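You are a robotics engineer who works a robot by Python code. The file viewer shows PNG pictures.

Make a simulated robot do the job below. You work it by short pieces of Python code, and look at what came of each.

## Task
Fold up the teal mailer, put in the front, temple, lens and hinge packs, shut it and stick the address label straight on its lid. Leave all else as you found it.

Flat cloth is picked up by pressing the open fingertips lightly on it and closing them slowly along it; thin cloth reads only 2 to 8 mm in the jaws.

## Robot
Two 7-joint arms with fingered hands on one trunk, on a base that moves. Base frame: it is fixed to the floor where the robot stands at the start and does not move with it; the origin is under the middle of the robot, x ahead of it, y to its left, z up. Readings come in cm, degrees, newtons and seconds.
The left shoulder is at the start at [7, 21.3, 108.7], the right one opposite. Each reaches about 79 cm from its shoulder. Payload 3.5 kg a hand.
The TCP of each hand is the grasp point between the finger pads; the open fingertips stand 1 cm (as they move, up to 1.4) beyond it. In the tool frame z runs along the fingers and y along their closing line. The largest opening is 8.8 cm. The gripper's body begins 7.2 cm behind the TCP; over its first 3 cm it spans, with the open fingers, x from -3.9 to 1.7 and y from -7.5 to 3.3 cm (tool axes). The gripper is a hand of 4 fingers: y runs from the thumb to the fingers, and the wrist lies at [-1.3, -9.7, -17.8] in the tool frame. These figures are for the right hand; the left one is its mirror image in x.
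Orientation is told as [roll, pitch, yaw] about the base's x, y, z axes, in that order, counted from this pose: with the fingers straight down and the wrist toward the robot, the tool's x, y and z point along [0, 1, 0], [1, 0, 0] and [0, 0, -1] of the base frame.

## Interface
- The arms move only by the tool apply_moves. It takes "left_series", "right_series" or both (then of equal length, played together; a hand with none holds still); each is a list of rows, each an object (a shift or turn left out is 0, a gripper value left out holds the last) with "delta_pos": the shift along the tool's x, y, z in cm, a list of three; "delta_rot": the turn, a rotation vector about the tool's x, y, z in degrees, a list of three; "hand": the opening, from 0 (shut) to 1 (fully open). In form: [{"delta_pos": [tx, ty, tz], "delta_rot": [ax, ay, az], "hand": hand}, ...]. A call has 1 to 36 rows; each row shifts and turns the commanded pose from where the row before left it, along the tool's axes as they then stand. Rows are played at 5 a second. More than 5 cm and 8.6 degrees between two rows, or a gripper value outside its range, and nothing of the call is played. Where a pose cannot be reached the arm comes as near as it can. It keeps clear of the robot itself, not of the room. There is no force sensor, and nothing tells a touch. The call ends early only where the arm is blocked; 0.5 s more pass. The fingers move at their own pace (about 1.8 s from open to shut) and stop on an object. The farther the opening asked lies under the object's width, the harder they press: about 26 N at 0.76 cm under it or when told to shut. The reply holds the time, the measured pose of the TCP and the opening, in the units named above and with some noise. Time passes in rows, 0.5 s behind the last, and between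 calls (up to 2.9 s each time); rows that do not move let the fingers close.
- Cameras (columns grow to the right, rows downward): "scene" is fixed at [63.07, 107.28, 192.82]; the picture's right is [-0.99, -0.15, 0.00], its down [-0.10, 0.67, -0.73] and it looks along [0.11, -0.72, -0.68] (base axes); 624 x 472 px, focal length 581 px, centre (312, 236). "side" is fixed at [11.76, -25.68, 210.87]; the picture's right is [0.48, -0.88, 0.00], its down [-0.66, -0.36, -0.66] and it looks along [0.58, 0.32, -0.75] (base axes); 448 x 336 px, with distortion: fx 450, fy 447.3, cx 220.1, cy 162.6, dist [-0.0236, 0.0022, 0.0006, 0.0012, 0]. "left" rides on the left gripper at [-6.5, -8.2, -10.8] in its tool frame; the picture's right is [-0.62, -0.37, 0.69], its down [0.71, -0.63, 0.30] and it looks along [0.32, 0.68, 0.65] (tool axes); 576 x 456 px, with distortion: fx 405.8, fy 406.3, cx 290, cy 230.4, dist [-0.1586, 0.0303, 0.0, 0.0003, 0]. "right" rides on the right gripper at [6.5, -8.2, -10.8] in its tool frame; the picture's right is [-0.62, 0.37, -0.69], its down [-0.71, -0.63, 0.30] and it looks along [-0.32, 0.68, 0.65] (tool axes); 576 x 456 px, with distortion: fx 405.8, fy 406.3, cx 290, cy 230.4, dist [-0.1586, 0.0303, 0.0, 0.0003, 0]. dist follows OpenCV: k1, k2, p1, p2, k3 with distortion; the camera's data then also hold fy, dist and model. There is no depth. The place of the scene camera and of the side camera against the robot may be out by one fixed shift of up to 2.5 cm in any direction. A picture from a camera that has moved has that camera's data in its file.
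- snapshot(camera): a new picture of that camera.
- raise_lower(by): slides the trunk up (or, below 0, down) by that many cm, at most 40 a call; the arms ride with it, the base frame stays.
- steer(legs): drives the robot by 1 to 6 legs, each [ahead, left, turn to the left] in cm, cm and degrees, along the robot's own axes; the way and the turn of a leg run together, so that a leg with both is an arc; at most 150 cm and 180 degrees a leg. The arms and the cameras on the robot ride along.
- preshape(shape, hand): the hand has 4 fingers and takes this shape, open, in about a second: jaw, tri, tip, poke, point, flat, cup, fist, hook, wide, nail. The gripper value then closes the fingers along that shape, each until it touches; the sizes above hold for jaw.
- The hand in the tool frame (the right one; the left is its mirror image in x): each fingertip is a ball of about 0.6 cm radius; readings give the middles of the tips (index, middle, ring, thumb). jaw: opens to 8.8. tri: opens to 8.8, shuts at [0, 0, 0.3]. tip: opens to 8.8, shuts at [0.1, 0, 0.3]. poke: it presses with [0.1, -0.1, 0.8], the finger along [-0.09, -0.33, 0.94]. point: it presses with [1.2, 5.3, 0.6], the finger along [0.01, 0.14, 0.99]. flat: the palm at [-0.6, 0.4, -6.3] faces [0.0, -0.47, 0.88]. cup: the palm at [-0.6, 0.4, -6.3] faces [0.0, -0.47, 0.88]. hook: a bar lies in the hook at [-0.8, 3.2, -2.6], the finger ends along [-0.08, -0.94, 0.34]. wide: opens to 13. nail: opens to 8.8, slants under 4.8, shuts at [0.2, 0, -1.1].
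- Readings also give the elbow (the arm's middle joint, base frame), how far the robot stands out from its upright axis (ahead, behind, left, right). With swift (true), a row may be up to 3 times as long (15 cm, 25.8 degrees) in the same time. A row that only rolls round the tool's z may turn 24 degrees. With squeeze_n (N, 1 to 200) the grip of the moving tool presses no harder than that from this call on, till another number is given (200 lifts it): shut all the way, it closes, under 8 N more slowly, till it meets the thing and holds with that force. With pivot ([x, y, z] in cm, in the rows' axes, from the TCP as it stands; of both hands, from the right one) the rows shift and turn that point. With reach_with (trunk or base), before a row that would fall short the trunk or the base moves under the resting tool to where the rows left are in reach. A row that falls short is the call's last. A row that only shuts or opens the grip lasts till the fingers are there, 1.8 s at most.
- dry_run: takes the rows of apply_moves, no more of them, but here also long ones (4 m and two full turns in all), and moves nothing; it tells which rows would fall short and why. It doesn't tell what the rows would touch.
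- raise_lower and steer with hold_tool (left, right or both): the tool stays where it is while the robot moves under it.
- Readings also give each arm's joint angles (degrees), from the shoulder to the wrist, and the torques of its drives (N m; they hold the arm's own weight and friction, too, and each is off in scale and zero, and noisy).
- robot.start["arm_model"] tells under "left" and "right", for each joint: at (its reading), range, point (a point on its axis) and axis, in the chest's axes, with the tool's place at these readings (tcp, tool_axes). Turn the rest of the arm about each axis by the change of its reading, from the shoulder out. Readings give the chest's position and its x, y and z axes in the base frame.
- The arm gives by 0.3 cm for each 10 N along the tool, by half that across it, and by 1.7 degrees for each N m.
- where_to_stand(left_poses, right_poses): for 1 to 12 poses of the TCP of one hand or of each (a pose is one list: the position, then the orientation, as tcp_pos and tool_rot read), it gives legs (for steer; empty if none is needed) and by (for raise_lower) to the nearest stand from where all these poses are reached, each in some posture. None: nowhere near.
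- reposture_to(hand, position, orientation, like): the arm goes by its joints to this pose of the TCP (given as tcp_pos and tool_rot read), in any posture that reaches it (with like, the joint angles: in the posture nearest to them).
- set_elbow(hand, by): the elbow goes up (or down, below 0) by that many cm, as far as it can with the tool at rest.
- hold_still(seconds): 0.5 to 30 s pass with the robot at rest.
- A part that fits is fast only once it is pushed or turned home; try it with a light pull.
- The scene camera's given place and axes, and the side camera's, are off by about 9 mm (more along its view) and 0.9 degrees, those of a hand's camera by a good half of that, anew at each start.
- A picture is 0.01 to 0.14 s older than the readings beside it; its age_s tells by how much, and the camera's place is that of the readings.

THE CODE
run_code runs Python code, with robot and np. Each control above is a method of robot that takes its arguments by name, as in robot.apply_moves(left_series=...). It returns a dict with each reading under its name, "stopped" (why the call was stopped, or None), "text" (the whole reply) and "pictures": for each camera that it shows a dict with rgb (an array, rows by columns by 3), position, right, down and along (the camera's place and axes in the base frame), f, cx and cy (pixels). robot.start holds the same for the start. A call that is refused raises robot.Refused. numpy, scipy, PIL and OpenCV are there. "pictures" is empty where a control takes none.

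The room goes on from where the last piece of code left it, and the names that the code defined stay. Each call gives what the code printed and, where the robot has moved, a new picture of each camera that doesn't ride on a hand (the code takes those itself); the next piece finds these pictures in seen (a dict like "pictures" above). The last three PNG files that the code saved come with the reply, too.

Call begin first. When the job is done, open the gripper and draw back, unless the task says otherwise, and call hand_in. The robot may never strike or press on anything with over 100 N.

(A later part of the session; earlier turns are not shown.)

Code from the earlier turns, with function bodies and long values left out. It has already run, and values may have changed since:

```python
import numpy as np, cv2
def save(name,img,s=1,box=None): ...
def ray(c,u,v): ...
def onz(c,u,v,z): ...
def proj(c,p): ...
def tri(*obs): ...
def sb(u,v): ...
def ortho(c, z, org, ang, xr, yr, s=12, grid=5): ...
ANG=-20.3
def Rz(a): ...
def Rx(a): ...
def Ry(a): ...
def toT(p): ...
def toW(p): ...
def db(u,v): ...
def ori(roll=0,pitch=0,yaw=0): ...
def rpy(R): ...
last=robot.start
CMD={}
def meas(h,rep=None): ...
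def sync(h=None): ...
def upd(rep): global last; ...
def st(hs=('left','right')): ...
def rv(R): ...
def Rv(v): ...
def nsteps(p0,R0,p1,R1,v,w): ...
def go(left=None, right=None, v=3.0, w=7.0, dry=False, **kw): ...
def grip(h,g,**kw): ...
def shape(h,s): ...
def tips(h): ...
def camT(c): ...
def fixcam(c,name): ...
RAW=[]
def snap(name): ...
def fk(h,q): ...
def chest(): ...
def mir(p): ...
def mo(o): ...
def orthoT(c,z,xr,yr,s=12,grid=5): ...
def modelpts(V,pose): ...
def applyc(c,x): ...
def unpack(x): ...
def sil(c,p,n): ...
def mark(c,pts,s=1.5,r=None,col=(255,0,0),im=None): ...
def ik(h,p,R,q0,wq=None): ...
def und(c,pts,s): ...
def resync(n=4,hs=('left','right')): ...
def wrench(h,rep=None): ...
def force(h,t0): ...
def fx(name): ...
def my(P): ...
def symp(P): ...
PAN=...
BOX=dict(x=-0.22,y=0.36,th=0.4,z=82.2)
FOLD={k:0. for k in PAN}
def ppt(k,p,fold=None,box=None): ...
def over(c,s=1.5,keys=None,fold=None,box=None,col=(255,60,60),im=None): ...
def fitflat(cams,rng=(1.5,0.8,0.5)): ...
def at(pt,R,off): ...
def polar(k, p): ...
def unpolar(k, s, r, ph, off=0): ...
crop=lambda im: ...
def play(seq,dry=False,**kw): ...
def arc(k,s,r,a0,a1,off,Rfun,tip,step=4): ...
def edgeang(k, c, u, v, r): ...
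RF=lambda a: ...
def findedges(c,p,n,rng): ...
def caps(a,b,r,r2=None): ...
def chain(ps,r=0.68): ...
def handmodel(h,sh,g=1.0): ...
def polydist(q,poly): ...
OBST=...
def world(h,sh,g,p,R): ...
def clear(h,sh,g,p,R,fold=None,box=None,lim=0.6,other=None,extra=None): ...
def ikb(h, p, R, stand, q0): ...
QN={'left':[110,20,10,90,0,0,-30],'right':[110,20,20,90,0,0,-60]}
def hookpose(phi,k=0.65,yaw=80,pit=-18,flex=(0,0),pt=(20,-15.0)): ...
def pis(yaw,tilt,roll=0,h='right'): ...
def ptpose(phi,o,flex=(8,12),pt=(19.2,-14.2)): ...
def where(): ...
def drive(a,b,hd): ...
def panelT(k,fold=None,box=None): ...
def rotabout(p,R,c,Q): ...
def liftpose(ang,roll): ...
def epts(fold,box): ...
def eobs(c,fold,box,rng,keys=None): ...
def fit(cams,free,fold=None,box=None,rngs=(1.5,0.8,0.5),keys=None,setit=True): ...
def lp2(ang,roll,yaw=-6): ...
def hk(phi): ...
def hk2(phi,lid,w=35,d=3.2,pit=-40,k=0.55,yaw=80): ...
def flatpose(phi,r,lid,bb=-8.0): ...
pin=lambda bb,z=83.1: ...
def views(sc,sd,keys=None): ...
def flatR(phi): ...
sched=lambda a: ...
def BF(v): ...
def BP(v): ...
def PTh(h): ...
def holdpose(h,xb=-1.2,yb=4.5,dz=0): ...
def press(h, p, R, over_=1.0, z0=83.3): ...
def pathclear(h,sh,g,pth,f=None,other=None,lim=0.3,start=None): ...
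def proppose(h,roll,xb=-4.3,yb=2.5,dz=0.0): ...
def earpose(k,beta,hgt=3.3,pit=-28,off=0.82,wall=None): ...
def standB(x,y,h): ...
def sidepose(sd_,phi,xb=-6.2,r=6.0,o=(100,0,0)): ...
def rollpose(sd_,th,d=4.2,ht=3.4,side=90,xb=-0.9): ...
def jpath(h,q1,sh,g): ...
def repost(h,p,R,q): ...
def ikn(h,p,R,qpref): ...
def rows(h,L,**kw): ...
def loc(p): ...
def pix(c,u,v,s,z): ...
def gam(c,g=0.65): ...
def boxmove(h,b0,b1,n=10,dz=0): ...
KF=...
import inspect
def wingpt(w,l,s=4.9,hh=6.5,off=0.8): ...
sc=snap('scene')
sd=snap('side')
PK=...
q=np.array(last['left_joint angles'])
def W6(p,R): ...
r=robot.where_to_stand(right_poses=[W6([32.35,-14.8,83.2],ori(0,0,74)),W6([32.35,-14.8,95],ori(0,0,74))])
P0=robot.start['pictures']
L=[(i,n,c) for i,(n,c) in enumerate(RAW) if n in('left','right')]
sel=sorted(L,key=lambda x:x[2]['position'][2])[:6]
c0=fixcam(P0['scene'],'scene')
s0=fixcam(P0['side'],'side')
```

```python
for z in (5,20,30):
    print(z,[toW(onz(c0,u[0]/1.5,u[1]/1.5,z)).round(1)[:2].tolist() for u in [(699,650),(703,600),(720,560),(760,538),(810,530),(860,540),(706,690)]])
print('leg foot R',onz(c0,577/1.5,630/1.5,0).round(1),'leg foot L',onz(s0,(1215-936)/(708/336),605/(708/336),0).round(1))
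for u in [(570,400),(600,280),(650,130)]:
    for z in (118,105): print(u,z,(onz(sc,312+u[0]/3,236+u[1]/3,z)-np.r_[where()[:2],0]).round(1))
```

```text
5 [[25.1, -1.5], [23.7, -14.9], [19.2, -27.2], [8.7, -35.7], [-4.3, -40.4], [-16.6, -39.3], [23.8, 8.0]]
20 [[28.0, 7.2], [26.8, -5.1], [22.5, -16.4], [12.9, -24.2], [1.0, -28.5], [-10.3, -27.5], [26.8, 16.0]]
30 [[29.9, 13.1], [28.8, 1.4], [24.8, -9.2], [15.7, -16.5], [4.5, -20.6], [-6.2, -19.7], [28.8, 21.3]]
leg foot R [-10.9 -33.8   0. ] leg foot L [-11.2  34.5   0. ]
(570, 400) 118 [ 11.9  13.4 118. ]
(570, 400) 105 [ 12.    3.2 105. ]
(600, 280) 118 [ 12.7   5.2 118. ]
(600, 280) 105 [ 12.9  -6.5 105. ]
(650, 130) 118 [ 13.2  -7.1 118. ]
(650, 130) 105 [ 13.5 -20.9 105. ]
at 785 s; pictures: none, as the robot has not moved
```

```python
print('cabinet',onz(s0,(1197-936)/2.107,335/2.107,0).round(0),onz(s0,(988-936)/2.107,458/2.107,0).round(0))
def armclear(h,q,stand=None,fold=None,lim=4):
    if stand is None: c,C=chest()
    else: C=Rz(stand[2]);c=np.array([stand[0],stand[1],stand[3]])
    pts=c+fk(h,q)[2]@C.T
    S={'upper':caps(pts[1],pts[3],5.5),'elbow':np.r_[pts[3],6.0][None],'fore':caps(pts[3],pts[5],4.6)}
    out=[]
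    for n,s in S.items():
        for k in PAN:
            Rk,tk=panelT(k,fold);d=(polydist((s[:,:3]-tk)@Rk,PAN[k][3])-s[:,3]).min()
            if d<lim: out.append((round(float(d),1),n,k))
        for k,(lo,hi) in OBST.items():
            d=(np.linalg.norm(s[:,:3]-np.clip(s[:,:3],lo,hi),axis=1)-s[:,3]).min()
            if d<lim: out.append((round(float(d),1),n,k))
    return pts[3].round(),' '.join(f'{n}/{k}:{d}' for d,n,k in sorted(out))
OBST['postL']=((38,22,82),(41,26,121));OBST['postR']=((38,-25,82),(41,-21,121));OBST['label']=((23,-32,89.3),(36,-23,90.6))
for stand in [(-35,10,-15,114),(-37,12,-20,114)]:
    for nm,p,yw in [('front',[24.55,31.8],-109),('front',[24.55,31.8],71),('lens',[30.4,18.4],22),('lens',[30.4,18.4],-68)]:
        for z in (83.2,92):
            q,e,w=ikb('left',np.r_[p,z],ori(0,0,yw),stand,QN['left']);print(stand,nm,yw,z,q,e,*armclear('left',q,stand),clear('left','jaw',0.9,np.r_[p,z],ori(0,0,yw),lim=0.1))
for stand in [(-35,-10,15,114)]:
    for nm,p,yw in [('temp',[22.4,-34.2],0),('hinge',[32.35,-14.8],74),('hinge',[32.35,-14.8],-16)]:
        for z in (83.2,92):
            q,e,w=ikb('right',np.r_[p,z],ori(0,0,yw),stand,QN['right']);print(stand,nm,yw,z,q,e,*armclear('right',q,stand),clear('right','jaw',0.65,np.r_[p,z],ori(0,0,yw),lim=1.5))
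```

```text
cabinet [ 33. 109.   0.] [-33. 109.   0.]
(-35, 10, -15, 114) front -109 83.2 [102.  38.   7.  52. -39. -66. -94.] 0.0 [  4.  40. 116.]  middle/table:0.1
(-35, 10, -15, 114) front -109 92 [117.  38.   1.  59. -40. -71. -89.] 0.0 [  3.  41. 122.]  
(-35, 10, -15, 114) front 71 83.2 [114.  12.  15.  87.  56. -11.  60.] 0.0 [  5.  27. 123.]  middle/table:0.1
(-35, 10, -15, 114) front 71 92 [128.  10.  12.  92.  57. -19.  56.] 0.0 [  2.  27. 130.] fore/shelf:1.6 
(-35, 10, -15, 114) lens 22 83.2 [113.   7.  20.  83.  40.   4.  22.] 0.0 [  5.  24. 123.]  middle/table:0.1
(-35, 10, -15, 114) lens 22 92 [126.   7.  18.  88.  40.  -4.  21.] 0.0 [  2.  25. 129.] fore/shelf:1.6 
(-35, 10, -15, 114) lens -68 83.2 [108.  24.   7.  66. -25. -28. -61.] 0.0 [  6.  33. 120.]  middle/table:0.1
(-35, 10, -15, 114) lens -68 92 [121.  25.   5.  73. -22. -34. -59.] 0.0 [  4.  34. 125.] fore/shelf:1.8 
(-37, 12, -20, 114) front -109 83.2 [102.  42.   7.  51. -38. -67. -93.] 0.0 [  4.  40. 116.]  middle/table:0.1
(-37, 12, -20, 114) front -109 92 [118.  42.  -0.  58. -40. -71. -88.] 0.0 [  3.  41. 122.]  
(-37, 12, -20, 114) front 71 83.2 [114.  15.  13.  85.  57. -12.  59.] 0.0 [  5.  27. 123.]  middle/table:0.1
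(-37, 12, -20, 114) front 71 92 [128.  13.  10.  90.  58. -20.  56.] 0.0 [  2.  27. 130.] fore/shelf:1.5 
(-37, 12, -20, 114) lens 22 83.2 [112.  11.  18.  80.  40.   3.  22.] 0.0 [  5.  25. 122.]  middle/table:0.1
(-37, 12, -20, 114) lens 22 92 [126.  10.  16.  86.  41.  -5.  21.] 0.0 [  2.  25. 129.] fore/shelf:1.5 
(-37, 12, -20, 114) lens -68 83.2 [108.  28.   6.  65. -25. -28. -60.] 0.0 [  5.  34. 119.]  middle/table:0.1
(-37, 12, -20, 114) lens -68 92 [122.  28.   4.  71. -21. -34. -58.] 0.0 [  4.  34. 126.] fore/shelf:1.2 
(-35, -10, 15, 114) temp 0 83.2 [132.  44.   2. 111.  14.  23. -27.] 0.0 [ -1. -44. 126.]  index/temples:-0.2 middle/temples:-0.2 ring/temples:0.0 middle/table:0.1 index/table:0.2 thumb/table:0.2 palm/label:0.3 ring/table:0.4 index/label:0.5 thumb/temples:0.9 middle/disp:1.0 index/disp:1.1
(-35, -10, 15, 114) temp 0 92 [150.  37.  -6. 116.  16.  12. -22.] 0.0 [ -5. -43. 133.]  index/disp:1.1 middle/disp:1.2 index/label:1.4
(-35, -10, 15, 114) hinge 74 83.2 [100.  24.  23.  54. -12. -39. -72.] 0.0 [  6. -32. 116.] fore/disp:3.2 fore/postR:3.2 wrist/disp:-0.6 middle/table:0.1 index/table:0.2 thumb/table:0.2 ring/table:0.4
(-35, -10, 15, 114) hinge 74 92 [113.  25.  21.  61.  -9. -43. -69.] 0.0 [  5. -33. 122.] fore/shelf:0.7 fore/postR:3.1 
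(-35, -10, 15, 114) hinge -16 83.2 [107.  11.  34.  73.  46.   7.   7.] 0.0 [  6. -25. 120.]  middle/table:0.1 index/table:0.2 thumb/table:0.2 ring/table:0.4
(-35, -10, 15, 114) hinge -16 92 [120.  10.  31.  78.  48.  -2.   8.] 0.0 [  4. -25. 127.] fore/shelf:0.7
at 785 s; pictures: none, as the robot has not moved
```

```python
def rob(p,stand=None):
    a,b,hd=stand or where();return np.array([a,b,0])+Rz(hd)@np.array(p,float)
def parkpose(h,z=101,x=33,y=42,yw=50):
    sg=1 if h=='left' else -1
    return rob([x,sg*y,z]),Rz(where()[2])@ori(0,0,-sg*yw)
def drive2(a,b,hd):
    a0,b0,h0=where();legs=[]
    if abs(hd-h0)>0.5: legs.append([0,0,float(hd-h0)]);h0=hd
    d=np.array([a-a0,b-b0,0])@Rz(h0)
    if np.hypot(d[0],d[1])>0.3: legs.append([float(d[0]),float(d[1]),0])
    r=upd(robot.steer(legs=legs));print(r.get('stopped'));upd(robot.hold_still(seconds=0.7));sync();print('stand',np.round(where(),1))
pl=parkpose('left',yw=80,y=40);pr=parkpose('right',x=28,y=46)
t=go(left=pl,right=pr,dry=True);print(t[:200])
go(left=pl+(0.92,),right=pr+(0.9,),v=3)
st()
drive2(-36,11,-15)
st()
sc=snap('scene'); sd=snap('side');cl=snap('left');save('a.png',cl['rgb'],1.5)
```

```text
every row is in reach
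left fingertips at the last pose, as now bent (base frame): [[68.0, 69.8, 100.7], [69.3, 69.6, 100.7], [70.7, 69.4, 101.0], [69.3, 76.6, 100.9]]
right fingertips at the last pose
l: p=[-23.02  44.93 101.02] rpy=[  0.    0.3 -76.8] w=8.11 jaw err=[0.16 0.1  0.02] rerr=[ 0.3  0.1 -0.1] q= [ 168   38  -41  110  -17  -57 -114] elb [-43.  45. 139.]
r: p=[-23.24 -41.21 101.2 ] rpy=[ 0.2 -0.3 53.4] w=7.92 jaw err=[-0.01  0.1   0.2 ] rerr=[ 0.4 -0.   0.1] q= [  97  111  104  108   85  -33 -136] elb [-52. -47. 118.]
None
stand [-36.2  11.  -15.2]
l: p=[  6.4   40.99 100.99] rpy=[  0.1   0.3 -95.3] w=8.11 jaw err=[0. 0. 0.] rerr=[0. 0. 0.] q= [ 168   38  -41  110  -17  -57 -115] elb [-12.  47. 139.]
r: p=[-21.14 -40.53 101.24] rpy=[ 0.2  0.  34.7] w=7.94 jaw err=[0. 0. 0.] rerr=[0. 0. 0.] q= [  97  111  104  108   85  -33 -135] elb [-50. -37. 118.]
at 791 s; pictures: scene, side, a.png
```

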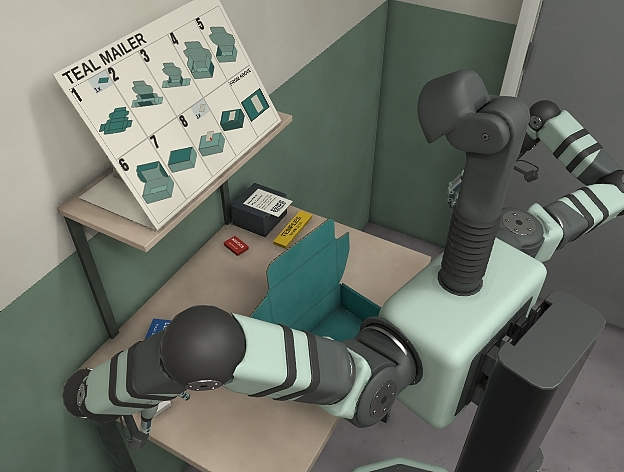

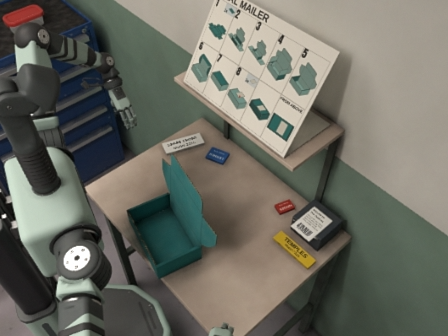

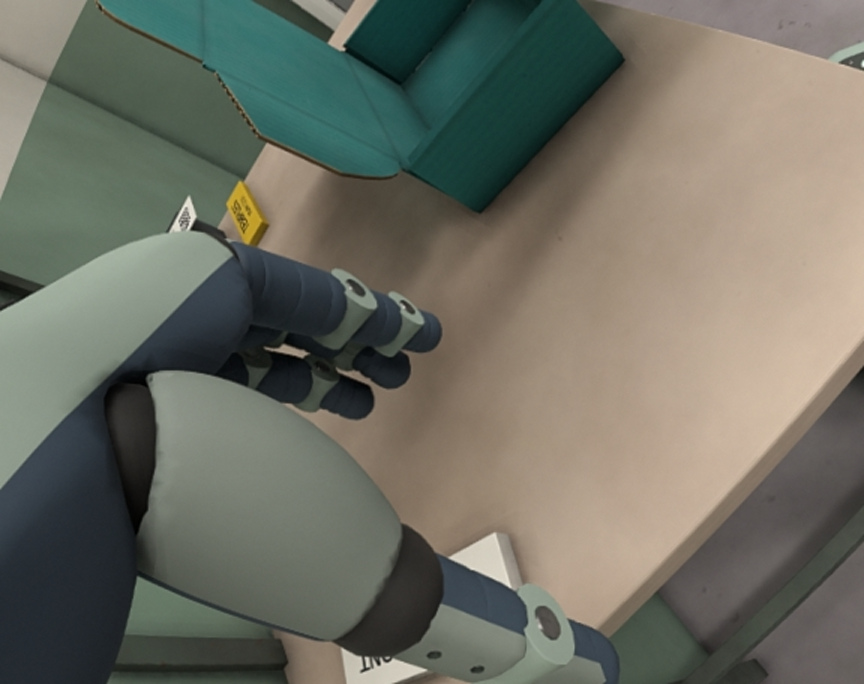

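```python
def rect(c,ang,L,W,z): return np.array([np.r_[c,z]+Rz(ang)@[sx*L/2,sy*W/2,0] for sx,sy in((1,1),(1,-1),(-1,-1),(-1,1))])
def drawpoly(im,c,Pp,s,col=(255,0,0)):
    for i in range(len(Pp)):
        A,B=Pp[i],Pp[(i+1)%len(Pp)];Q=A+(B-A)*np.linspace(0,1,max(2,int(np.linalg.norm(A-B)/0.3)))[:,None]
        d=Q-c['position'];ok=(d@c['along'])/np.linalg.norm(d,axis=1)>0.66
        for u in (np.atleast_2d(proj(c,Q))[ok]+.5)*s-.5: cv2.circle(im,(int(round(u[0])),int(round(u[1]))),1,col,-1)
    return im
def showpk(c,names,s=1.6,z=83.5):
    im=cv2.resize(np.ascontiguousarray(c['rgb']),None,fx=s,fy=s,interpolation=cv2.INTER_CUBIC)
    for n in names:
        k=PK[n];drawpoly(im,c,rect(k['c'],k['ang'],k['L'],k['W'],k.get('z',z)),s);drawpoly(im,c,rect(k['c'],k['ang'],k['L'],k['W'],k.get('z0',82.15)),s,(0,255,255))
    return im
R=ori(0,0,-108.9)
pth=[(np.array([14,35,92.]),R),(np.array([24.55,31.8,87.5]),R)]
t=go(left=pth,dry=True);print(t[:100])
go(left=pth,v=2.5);st();print(armclear('left',np.array(last['left_joint angles'])))
cl=snap('left');save('a.png',showpk(cl,['front','lens']),1)
```

```text
every row is in reach
left fingertips at the last pose, as now bent (base frame): [[105.7, 41.1, 87.
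l: p=[24.55 31.98 87.6 ] rpy=[  -0.2   -0.1 -109.1] w=8.11 jaw err=[-0.    0.18  0.1 ] rerr=[-0.   0.2 -0.2] q= [ 101   39   15   51  -23  -70 -105] elb [  4.  41. 120.]
r: p=[-21.09 -40.56 101.22] rpy=[ 0.2  0.1 34.7] w=7.94 jaw err=[ 0.05 -0.02 -0.02] rerr=[-0.1  0.1 -0. ] q= [  97  111  104  109   85  -33 -135] elb [-50. -37. 118.]
(array([  4.,  41., 120.]), '')
at 794 s; pictures: scene, side, a.png
```

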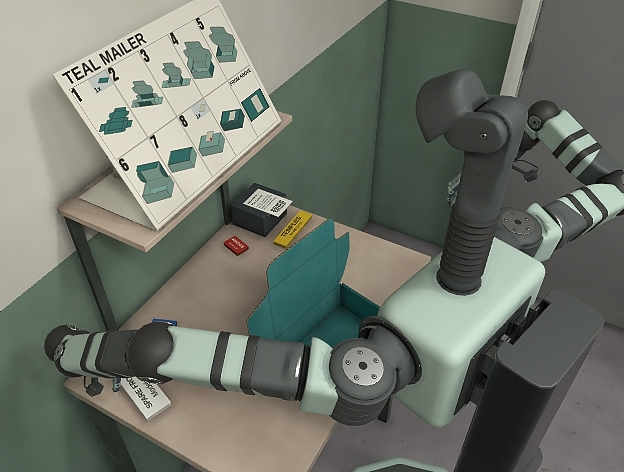

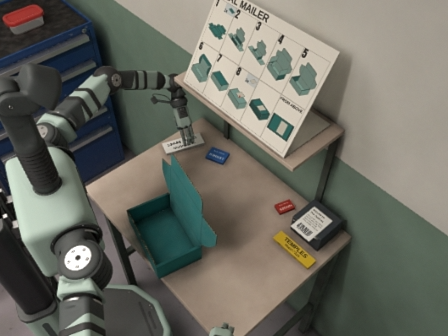

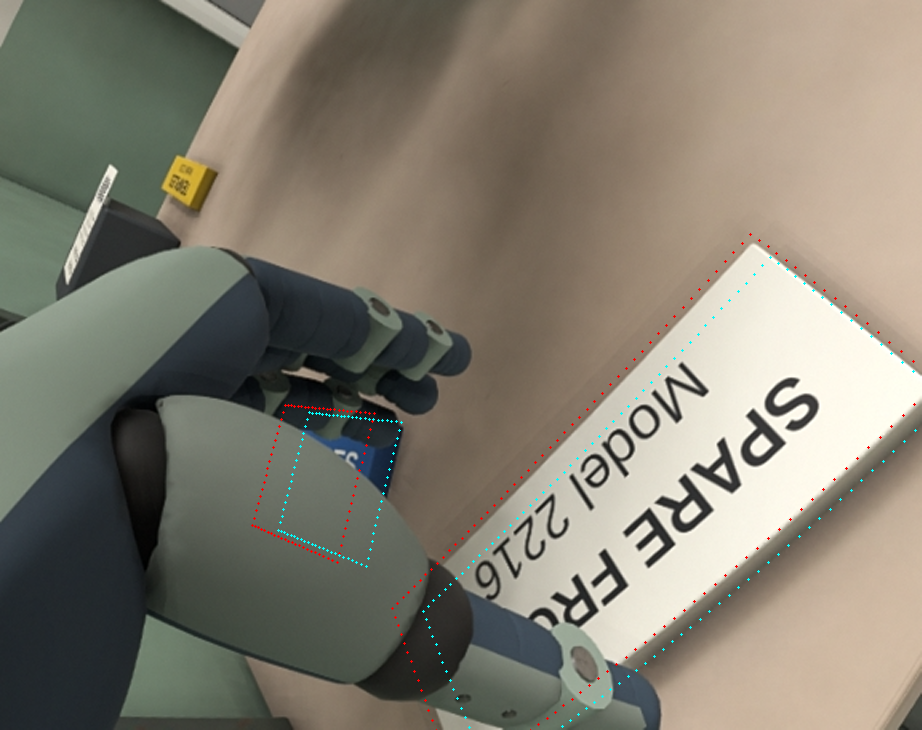

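```python
pc=np.array([24.55,31.7,83.15])
go(left=(pc+[0,0,1.5],R),v=1.5);e=meas('left')[0]-CMD['left'][0];print(e)
go(left=(pc-[0,0,e[2]],R),v=0.6)
grip('left',0.3,squeeze_n=12);upd(robot.hold_still(seconds=0.5));st()
go(left=(pc+[0,0,3],R),v=0.6);st()
cl=snap('left');save('a.png',cl['rgb'],1.5)
sd=snap('side');save('b.png',sd['rgb'][90:200,130:260],6)
```

```text
[ 0.08  0.08 -0.09]
l: p=[24.48 31.76 83.22] rpy=[  -0.2   -0.1 -108.8] w=5.35 jaw err=[-0.07  0.06 -0.02] rerr=[-0.   0.2  0.1] q= [  92   38   20   44  -23  -70 -106] elb [  4.  40. 116.]
r: p=[-21.12 -40.56 101.22] rpy=[ 0.2  0.  34.7] w=7.94 jaw err=[ 0.02 -0.02 -0.02] rerr=[0. 0. 0.] q= [  97  111  104  109   85  -33 -135] elb [-50. -37. 118.]
l: p=[24.56 31.71 86.03] rpy=[  -0.1   -0.1 -108.8] w=5.35 jaw err=[ 0.01  0.01 -0.12] rerr=[-0.1  0.1  0.1] q= [  98   38   16   49  -24  -70 -105] elb [  4.  40. 119.]
r: p=[-21.12 -40.56 101.22] rpy=[ 0.2  0.  34.7] w=7.94 jaw err=[ 0.02 -0.02 -0.02] rerr=[0. 0. 0.] q= [  97  111  104  109   85  -33 -135] elb [-50. -37. 118.]
at 799 s; pictures: scene, side, a.png, b.png
```

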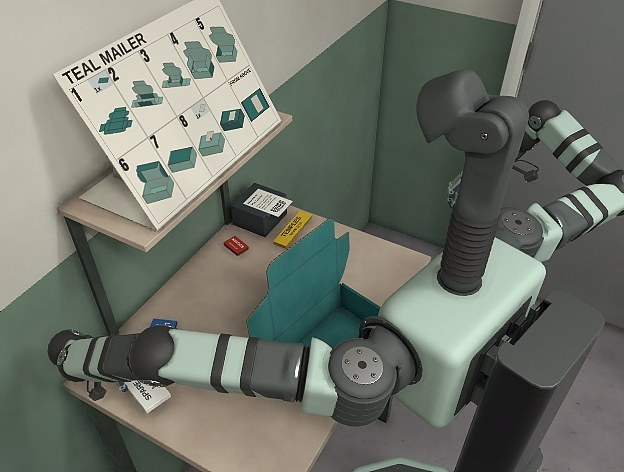

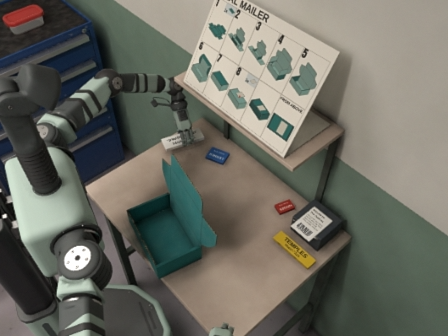

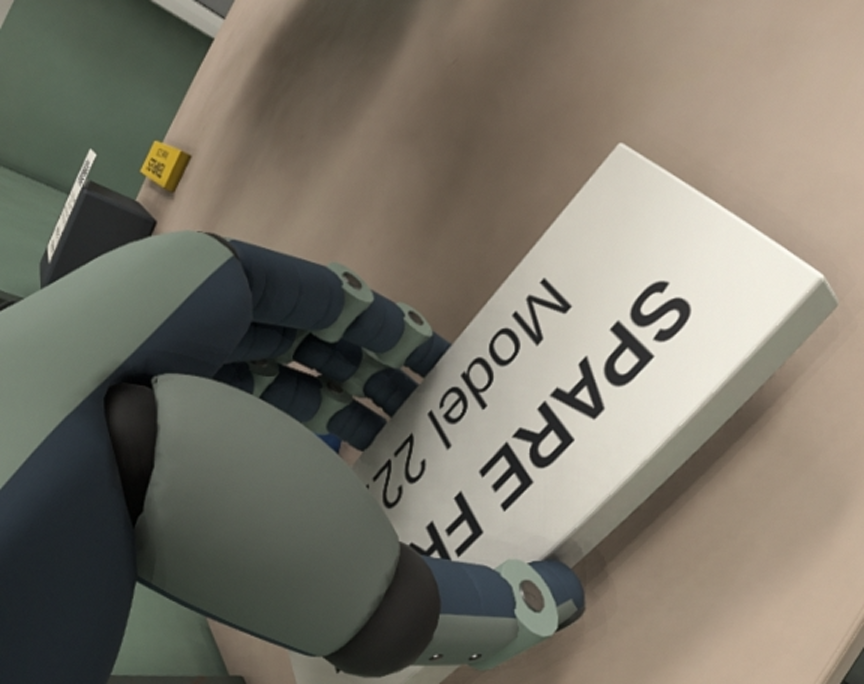

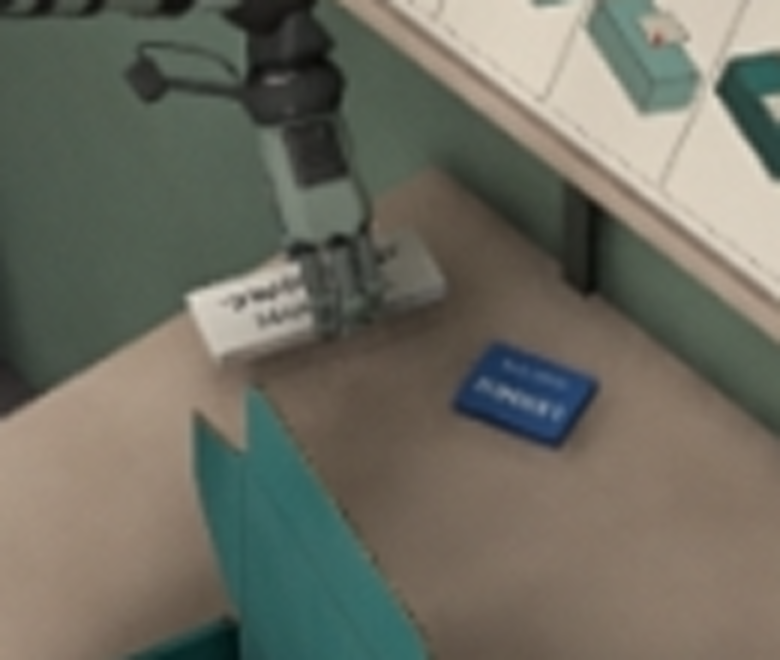

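```python
pt,Rt=meas('left')
for u in [(620,143),(823,277)]: print(((onz(cl,u[0]/1.5,u[1]/1.5,pt[2]+0.35)-pt)@Rt).round(2))
pth=[(np.array([14,33,88.]),R),(np.array([8,33,93.]),ori(0,0,-80))]
print(go(left=pth,dry=True)[:60]);go(left=pth,v=2.0,w=5)
drive2(-51,0,-6)
st()
sc=snap('scene'); sd=snap('side');cl=snap('left')
fit([sc,sd],['x','y','th','lid'],keys=KF+['F','pR','pL'])
Rb=Rz(BOX['th'])
pp=BP([1.9,0,1.3])
print(clear('left','jaw',0.72,pp,Rb@ori(),lim=1.5))
pth=[(BP([-3,19,13]),Rb@ori(0,0,-20)),(BP([0.5,0,12]),Rb@ori()),(pp,Rb@ori())]
print(pathclear('left','jaw',0.62,pth,lim=0.8),go(left=pth,dry=True)[:200])
save('a.png',cl['rgb'],1.2)
```

```text
[-7.58  2.71 -0.33]
[-7.73 -2.79 -0.34]
every row is in reach
left fingertips at the last pose, as n
None
stand [-50.4   0.2  -6. ]
l: p=[-10.88  28.95  92.85] rpy=[ -0.2  -0.1 -70.8] w=5.23 jaw err=[0. 0. 0.] rerr=[0. 0. 0.] q= [ 153   42  -28  119  -19  -28 -102] elb [-28.  40. 136.]
r: p=[-27.73 -48.37 101.2 ] rpy=[ 0.2  0.1 44. ] w=7.94 jaw err=[0. 0. 0.] rerr=[0. 0. 0.] q= [  96  111  104  108   85  -33 -135] elb [-57. -49. 118.]
fit {'x': '-6.38~0.0', 'y': '2.02~0.0', 'th': '-12.06~0.1', 'lid': '-2.95~0.2'} [137, 160] 0.34
middle/base:0.2 index/base:0.3 middle/table:0.4 thumb/base:0.4 index/table:0.5 middle/B:0.5 ring/base:0.5 thumb/table:0.5 ring/table:0.7 ring/B:0.9 index/B:1.1 middle/lid:1.5
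['[2:1.0] middle/base:0.2 index/base:0.3 middle/table:0.4 thumb/base:0.4 index/table:0.5 ring/base:0.5 thumb/table:0.5 ring/table:0.7 middle/B:0.8'] every row is in reach
left fingertips at the last pose, as now bent (base frame): [[73.8, 23.8, 83.3], [74.6, 25.0, 83.3], [75.3, 26.2, 83.6], [68.6, 27.7, 83.2]]
at 805 s; pictures: scene, side, a.png
```

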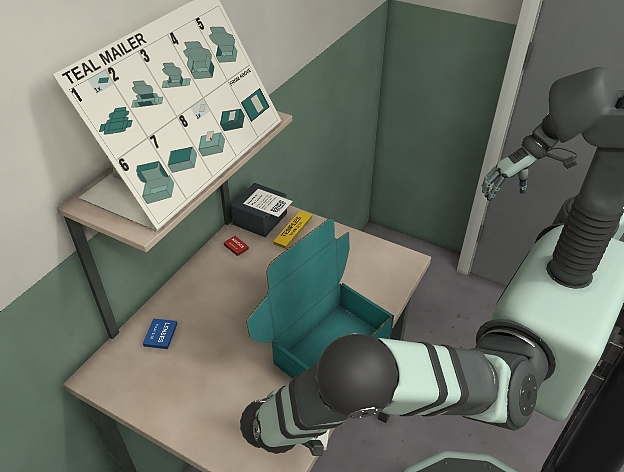

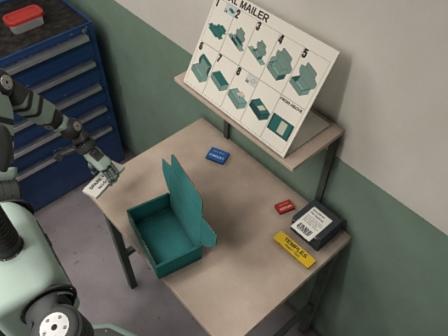

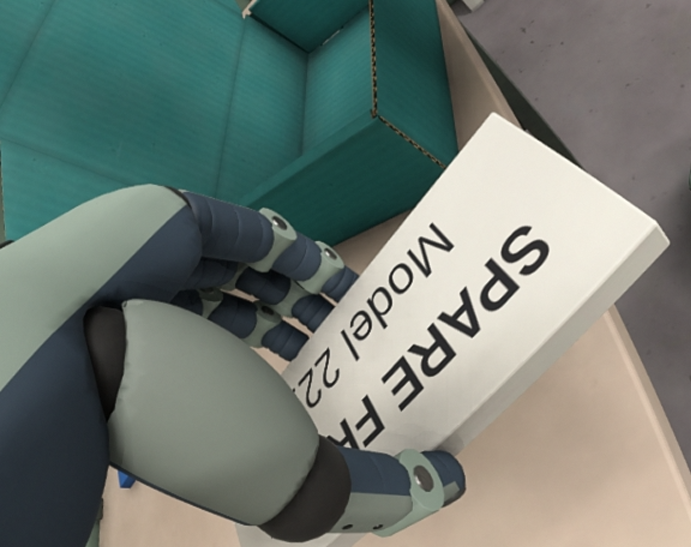

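```python
pth=[(BP([-3,21,13]),Rb@ori(0,0,-35)),(BP([-0.5,10,13]),Rb@ori(0,0,-5)),(BP([1.2,0,12]),Rb@ori()),(BP([1.5,0,8.5]),Rb@ori())]
print(pathclear('left','jaw',0.62,pth,lim=1.5),go(left=pth,dry=True)[:30])
go(left=pth,v=2,w=5);st()
sc=snap('scene'); sd=snap('side');cl=snap('left')
save('a.png',views(sc,sd,['base','F','B','sL','sR','iL','iR']),1);save('b.png',over(cl,1.4,['base','F','B','sL','sR','iL','iR']),1)
```

```text
[] every row is in reach
left fin
l: p=[-4.84  1.6  90.71] rpy=[  0.1  -0.2 -12.3] w=5.26 jaw err=[ 0.08 -0.1   0.01] rerr=[ 0.1 -0.2 -0.2] q= [134 -12  25 123  22  26  19] elb [-20.  11. 136.]
r: p=[-27.73 -48.44 101.17] rpy=[ 0.3  0.  44.2] w=7.94 jaw err=[ 0.   -0.06 -0.03] rerr=[ 0.1 -0.   0.2] q= [  96  112  103  109   83  -32 -135] elb [-57. -49. 118.]
at 809 s; pictures: scene, side, a.png, b.png
```

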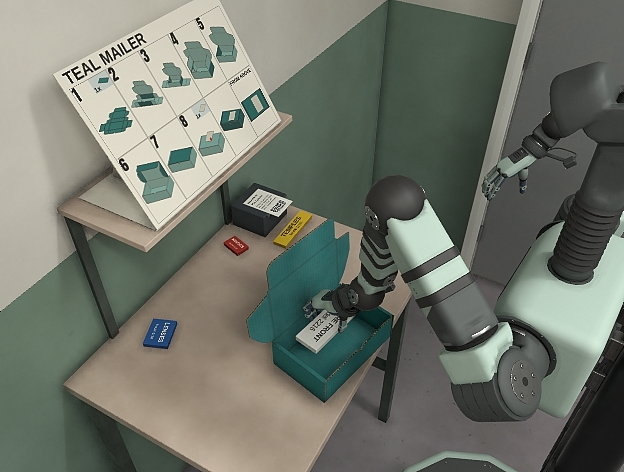

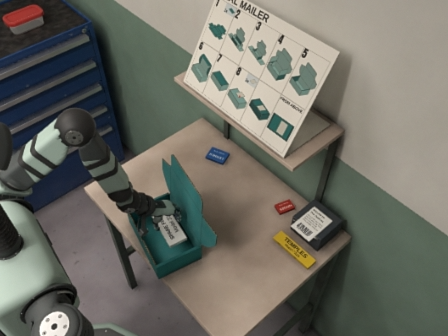

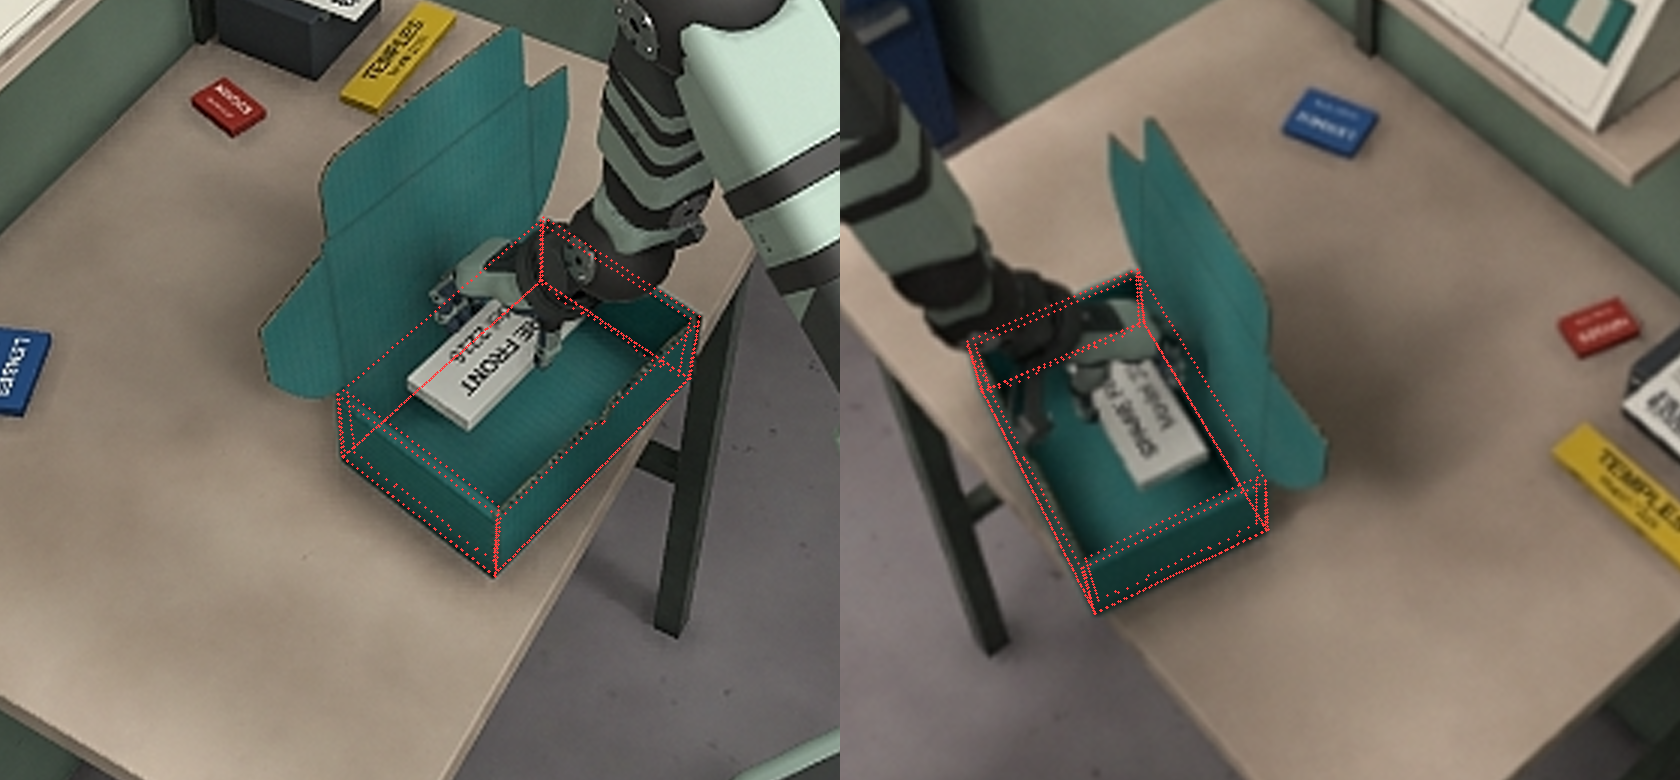

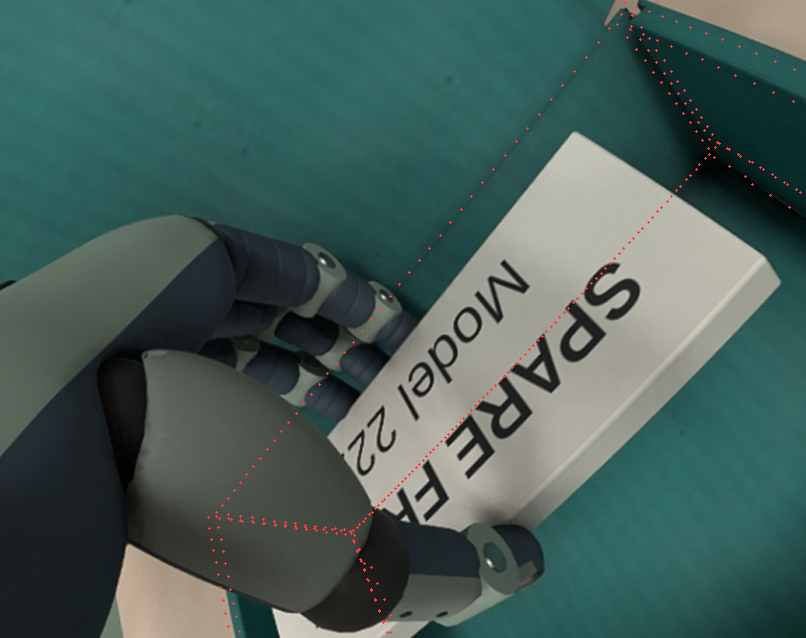

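```python
go(left=(BP([1.5,0,3]),Rb@ori()),v=1.5)
go(left=(BP([1.5,0,1.3]),Rb@ori()),v=0.4);st()
grip('left',0.73);upd(robot.hold_still(seconds=0.5))
go(left=(BP([1.3,0,4.5]),Rb@ori()),v=0.8)
cl=snap('left');sd=snap('side')
grip('left',0.05)
Rn=Rb@ori(0,4,0)
pth=[(BP([-3.0,-0.9,4.5]),Rn),(BP([-3.0,-0.9,1.5]),Rn),(BP([0.2,-0.9,1.5]),Rn)]
print(pathclear('left','jaw',0.05,pth,lim=0.8))
PK['front'].update(c=tuple(BP([1.5,0,0])[:2]),ang=BOX['th']+90,W=5.5,L=15.3,z=83.8,z0=82.4)
save('a.png',showpk(cl,['front']),1)
```

```text
l: p=[-4.83  1.52 83.5 ] rpy=[  0.1  -0.1 -12.3] w=5.26 jaw err=[ 0.09 -0.18  0.  ] rerr=[ 0.1 -0.1 -0.2] q= [117  -9  25 116  28  34  15] elb [-15.  12. 130.]
r: p=[-27.69 -48.51 101.1 ] rpy=[ 0.2  0.1 44.1] w=7.94 jaw err=[ 0.04 -0.13 -0.1 ] rerr=[0.  0.  0.1] q= [  96  112  103  109   83  -32 -135] elb [-57. -49. 118.]
['[1:1.0] middle/base:0.4 index/base:0.5 middle/table:0.5 index/table:0.6 thumb/base:0.6 ring/base:0.7 thumb/table:0.8', '[2:0.5] middle/base:0.4 index/base:0.5 middle/table:0.5 index/table:0.6 thumb/base:0.6 ring/base:0.7 thumb/table:0.8', '[2:1.0] middle/base:0.4 index/base:0.5 middle/table:0.5 index/table:0.6 thumb/base:0.6 ring/base:0.7 thumb/table:0.8']
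at 817 s; pictures: scene, side, a.png
```

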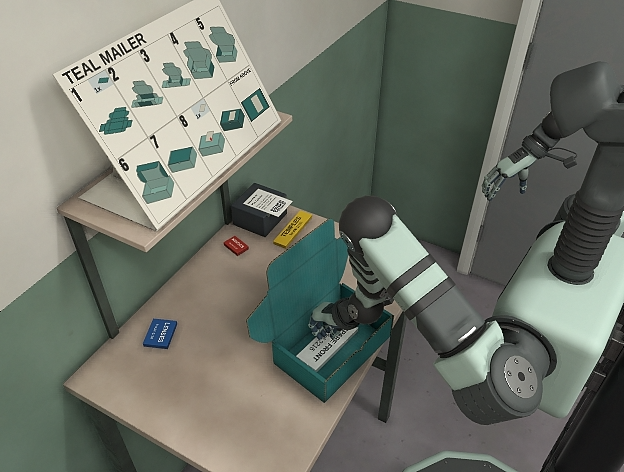

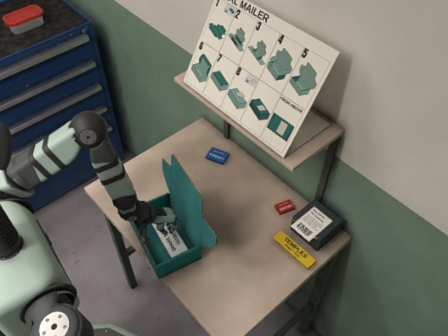

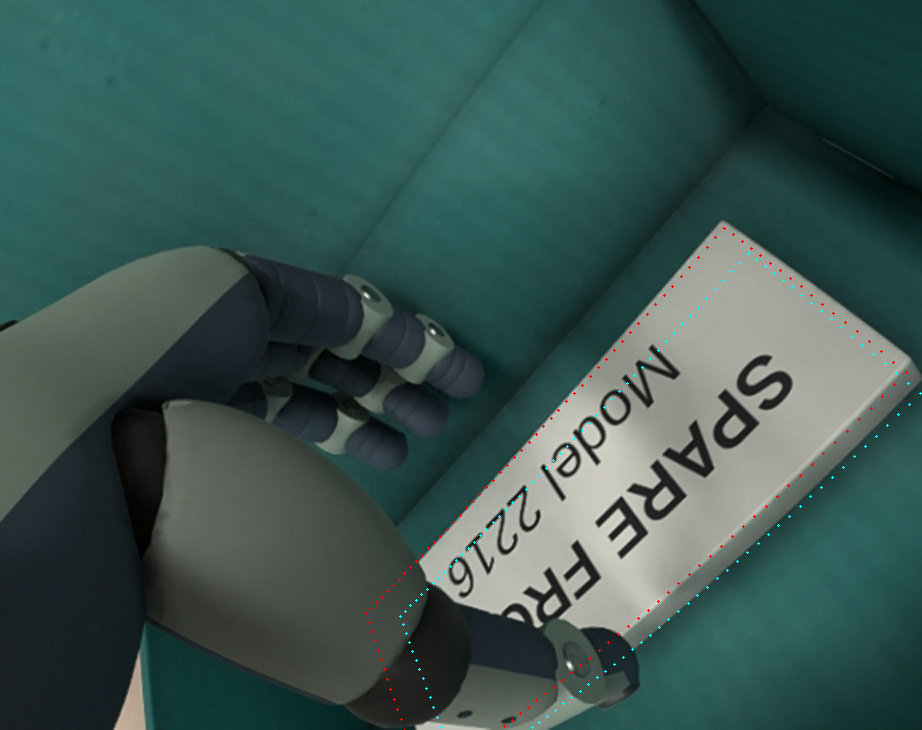

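```python
pth=[(BP([-3.4,-0.8,4.5]),Rn),(BP([-3.4,-0.8,1.55]),Rn)]
print(pathclear('left','jaw',0.05,pth,lim=0.35))
go(left=pth,v=1.0)
go(left=(BP([-0.3,-0.8,1.55]),Rn),v=0.4)
go(left=[(BP([-1.2,-0.8,1.8]),Rn),(BP([-1.2,-0.8,9]),Rn)],v=1.2)
cl=snap('left')
go(left=[(BP([-2,3,13]),Rb@ori(0,0,-10)),(BP([-8,24,16]),Rb@ori(0,0,-40))],v=2.5)
sc=snap('scene'); sd=snap('side')
fit([sc,sd],['x','y','th','lid'],keys=KF+['F','pR','pL'])
PK['front'].update(c=tuple(BP([4.2,0,0])[:2]))
save('a.png',showpk(cl,['front']),1);save('b.png',views(sc,sd,['base']),1);st()
```

```text
[]
fit {'x': '-3.48~0.0', 'y': '1.24~0.0', 'th': '-12.91~0.2', 'lid': '12.36~0.4'} [137, 147] 0.33
l: p=[-9.08 27.18 98.18] rpy=[  0.1  -0.1 -52. ] w=0.35 jaw err=[ 0.11  0.02 -0.02] rerr=[-0.  -0.1  0.1] q= [170  46 -24 127  -2 -17 -85] elb [-33.  42. 138.]
r: p=[-27.8  -48.48 101.16] rpy=[ 0.1  0.  44.2] w=7.94 jaw err=[-0.07 -0.1  -0.04] rerr=[-0.  -0.1  0.2] q= [  96  111  103  109   83  -32 -135] elb [-57. -50. 118.]
at 825 s; pictures: scene, side, a.png, b.png
```

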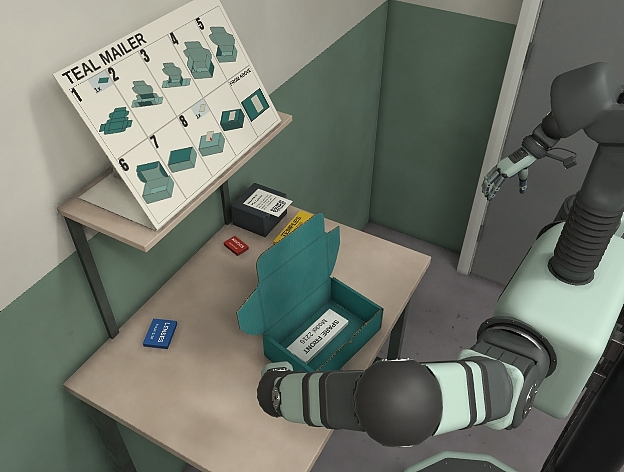

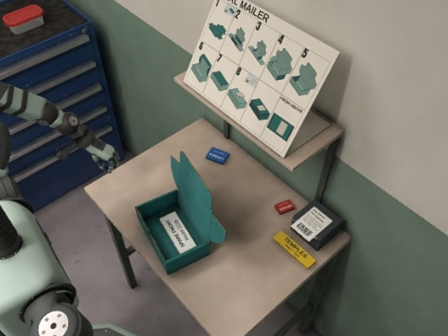

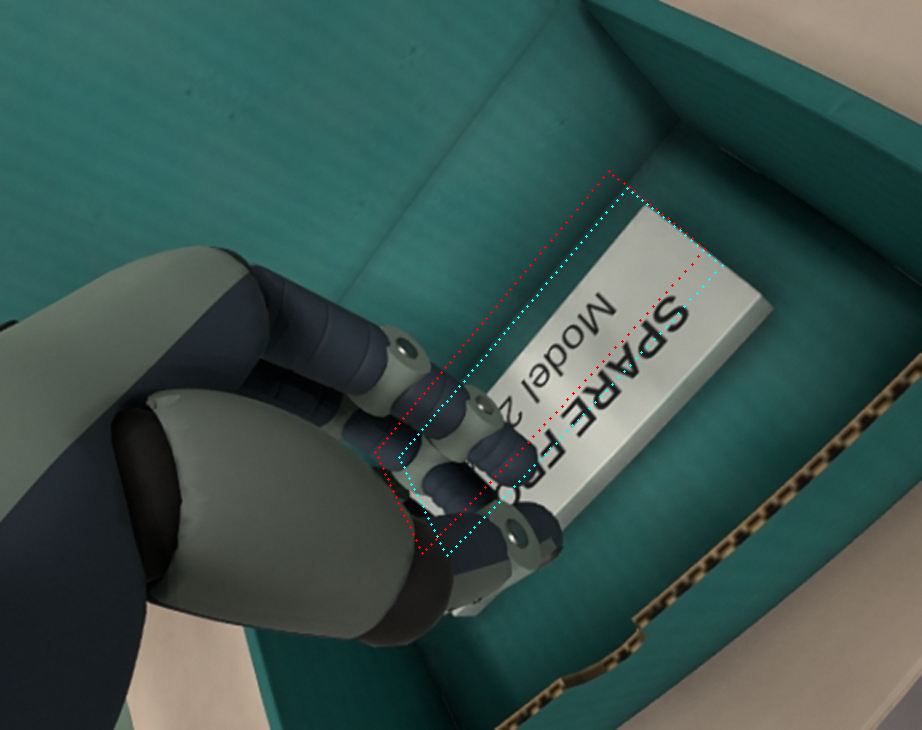

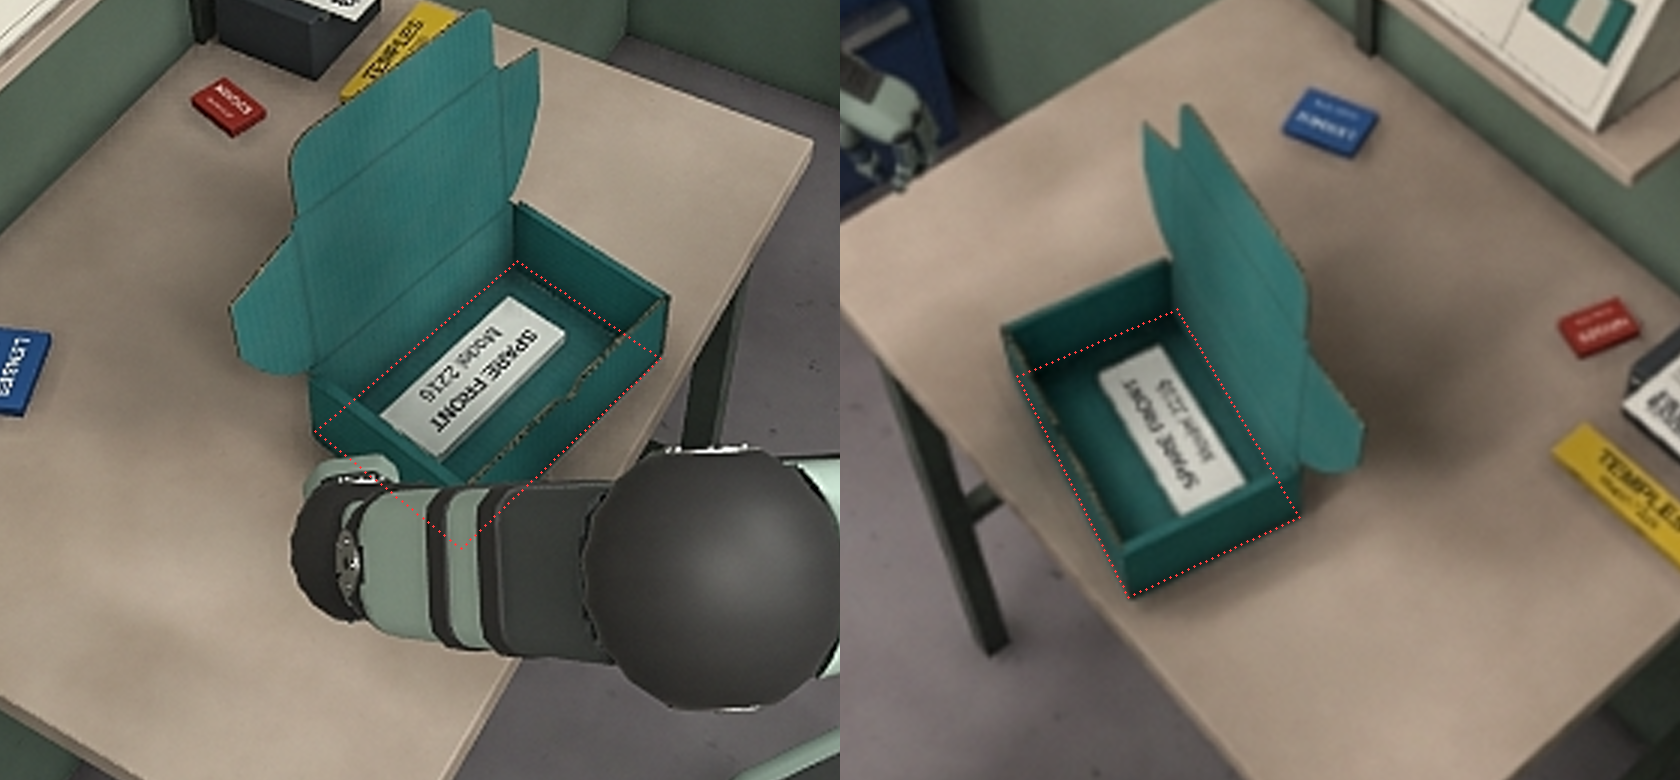

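```python
FOLD.update(lid=-3,B=88.3,F=90)
fit([sc,sd],['x','y','th','lid'],keys=KF+['F','pR','pL'])
PK['front'].update(c=tuple(BP([1.5,0,0])[:2]),ang=BOX['th']+90)
save('a.png',views(sc,sd),1)
pl=parkpose('left',x=28,y=46,z=99,yw=50);pr=parkpose('right',x=33,y=40,z=99,yw=10)
t=go(left=pl,right=pr,dry=True);print(t[:200])
if t.startswith('every'): go(left=pl+(0.9,),right=pr+(0.7,),v=3)
st()
for stand in [(-40,-12,0,118),(-38,-10,10,118)]:
    for nm,p,yw in [('temp',[22.4,-34.2],0),('temp',[14,-28.3],0),('hinge',[32.35,-14.8],-16)]:
        for z in (83.2,88):
            q,e,w=ikb('right',np.r_[p,z],ori(0,0,yw),stand,QN['right']);print(stand,nm,yw,z,q,e,*armclear('right',q,stand))
```

```text
fit {'x': '-3.53~0.0', 'y': '1.32~0.0', 'th': '-12.06~0.1', 'lid': '-3.18~0.2'} [173, 167] 0.29
every row is in reach
left fingertips at the last pose, as now bent (base frame): [[73.1, 68.5, 98.6], [74.4, 68.8, 98.7], [75.8, 69.2, 98.9], [73.2, 70.3, 98.7]]
right fingertips at the last pose, as
l: p=[-17.65  43.05  98.72] rpy=[  0.2  -0.1 -56. ] w=5.67 jaw err=[ 0.12  0.01 -0.28] rerr=[ 0.  -0.2  0. ] q= [157  35 -69 111 -55 -38 -93] elb [-30.  39. 139.]
r: p=[-21.81 -43.11  99.13] rpy=[0.1 0.  4.1] w=6.09 jaw err=[-0.02 -0.1   0.13] rerr=[0.1 0.  0.1] q= [ 94 112  98 135  64   1 -76] elb [-57. -49. 119.]
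(-40, -12, 0, 118) temp 0 83.2 [105.  22.  28.  80.  19.  11. -27.] 0.0 [ -6. -43. 123.] 
(-40, -12, 0, 118) temp 0 88 [113.  22.  27.  85.  22.   8. -25.] 0.0 [ -7. -43. 127.] 
(-40, -12, 0, 118) temp 0 83.2 [110.  19.  29. 103.  26.  27. -13.] 0.0 [ -6. -42. 125.] 
(-40, -12, 0, 118) temp 0 88 [119.  18.  28. 108.  28.  23. -10.] 0.0 [ -7. -41. 130.] 
(-40, -12, 0, 118) hinge -16 83.2 [ 82. -19.  10.  18.  27. -22.   9.] 2.46 [ -6. -23. 111.] fore/wR:2.3
(-40, -12, 0, 118) hinge -16 88 [ 89. -19.  17.  23.  34. -22.   2.] 1.85 [ -6. -23. 115.] 
(-38, -10, 10, 118) temp 0 83.2 [114.  39.  17.  96.  14.  19. -29.] 0.0 [ -2. -44. 125.] 
(-38, -10, 10, 118) temp 0 88 [124.  38.  14. 100.  18.  15. -27.] 0.0 [ -4. -43. 129.] 
(-38, -10, 10, 118) temp 0 83.2 [118.  33.  17. 117.  21.  36. -15.] 0.0 [ -2. -41. 127.] 
(-38, -10, 10, 118) temp 0 88 [128.  30.  13. 121.  23.  31. -11.] 0.0 [ -3. -40. 132.] 
(-38, -10, 10, 118) hinge -16 83.2 [92.  0. 36. 44. 44. -1. -5.] 0.0 [  1. -23. 117.] 
(-38, -10, 10, 118) hinge -16 88 [100.   1.  35.  52.  46.  -3.  -2.] 0.0 [  1. -24. 121.]
at 828 s; pictures: scene, side, a.png
```

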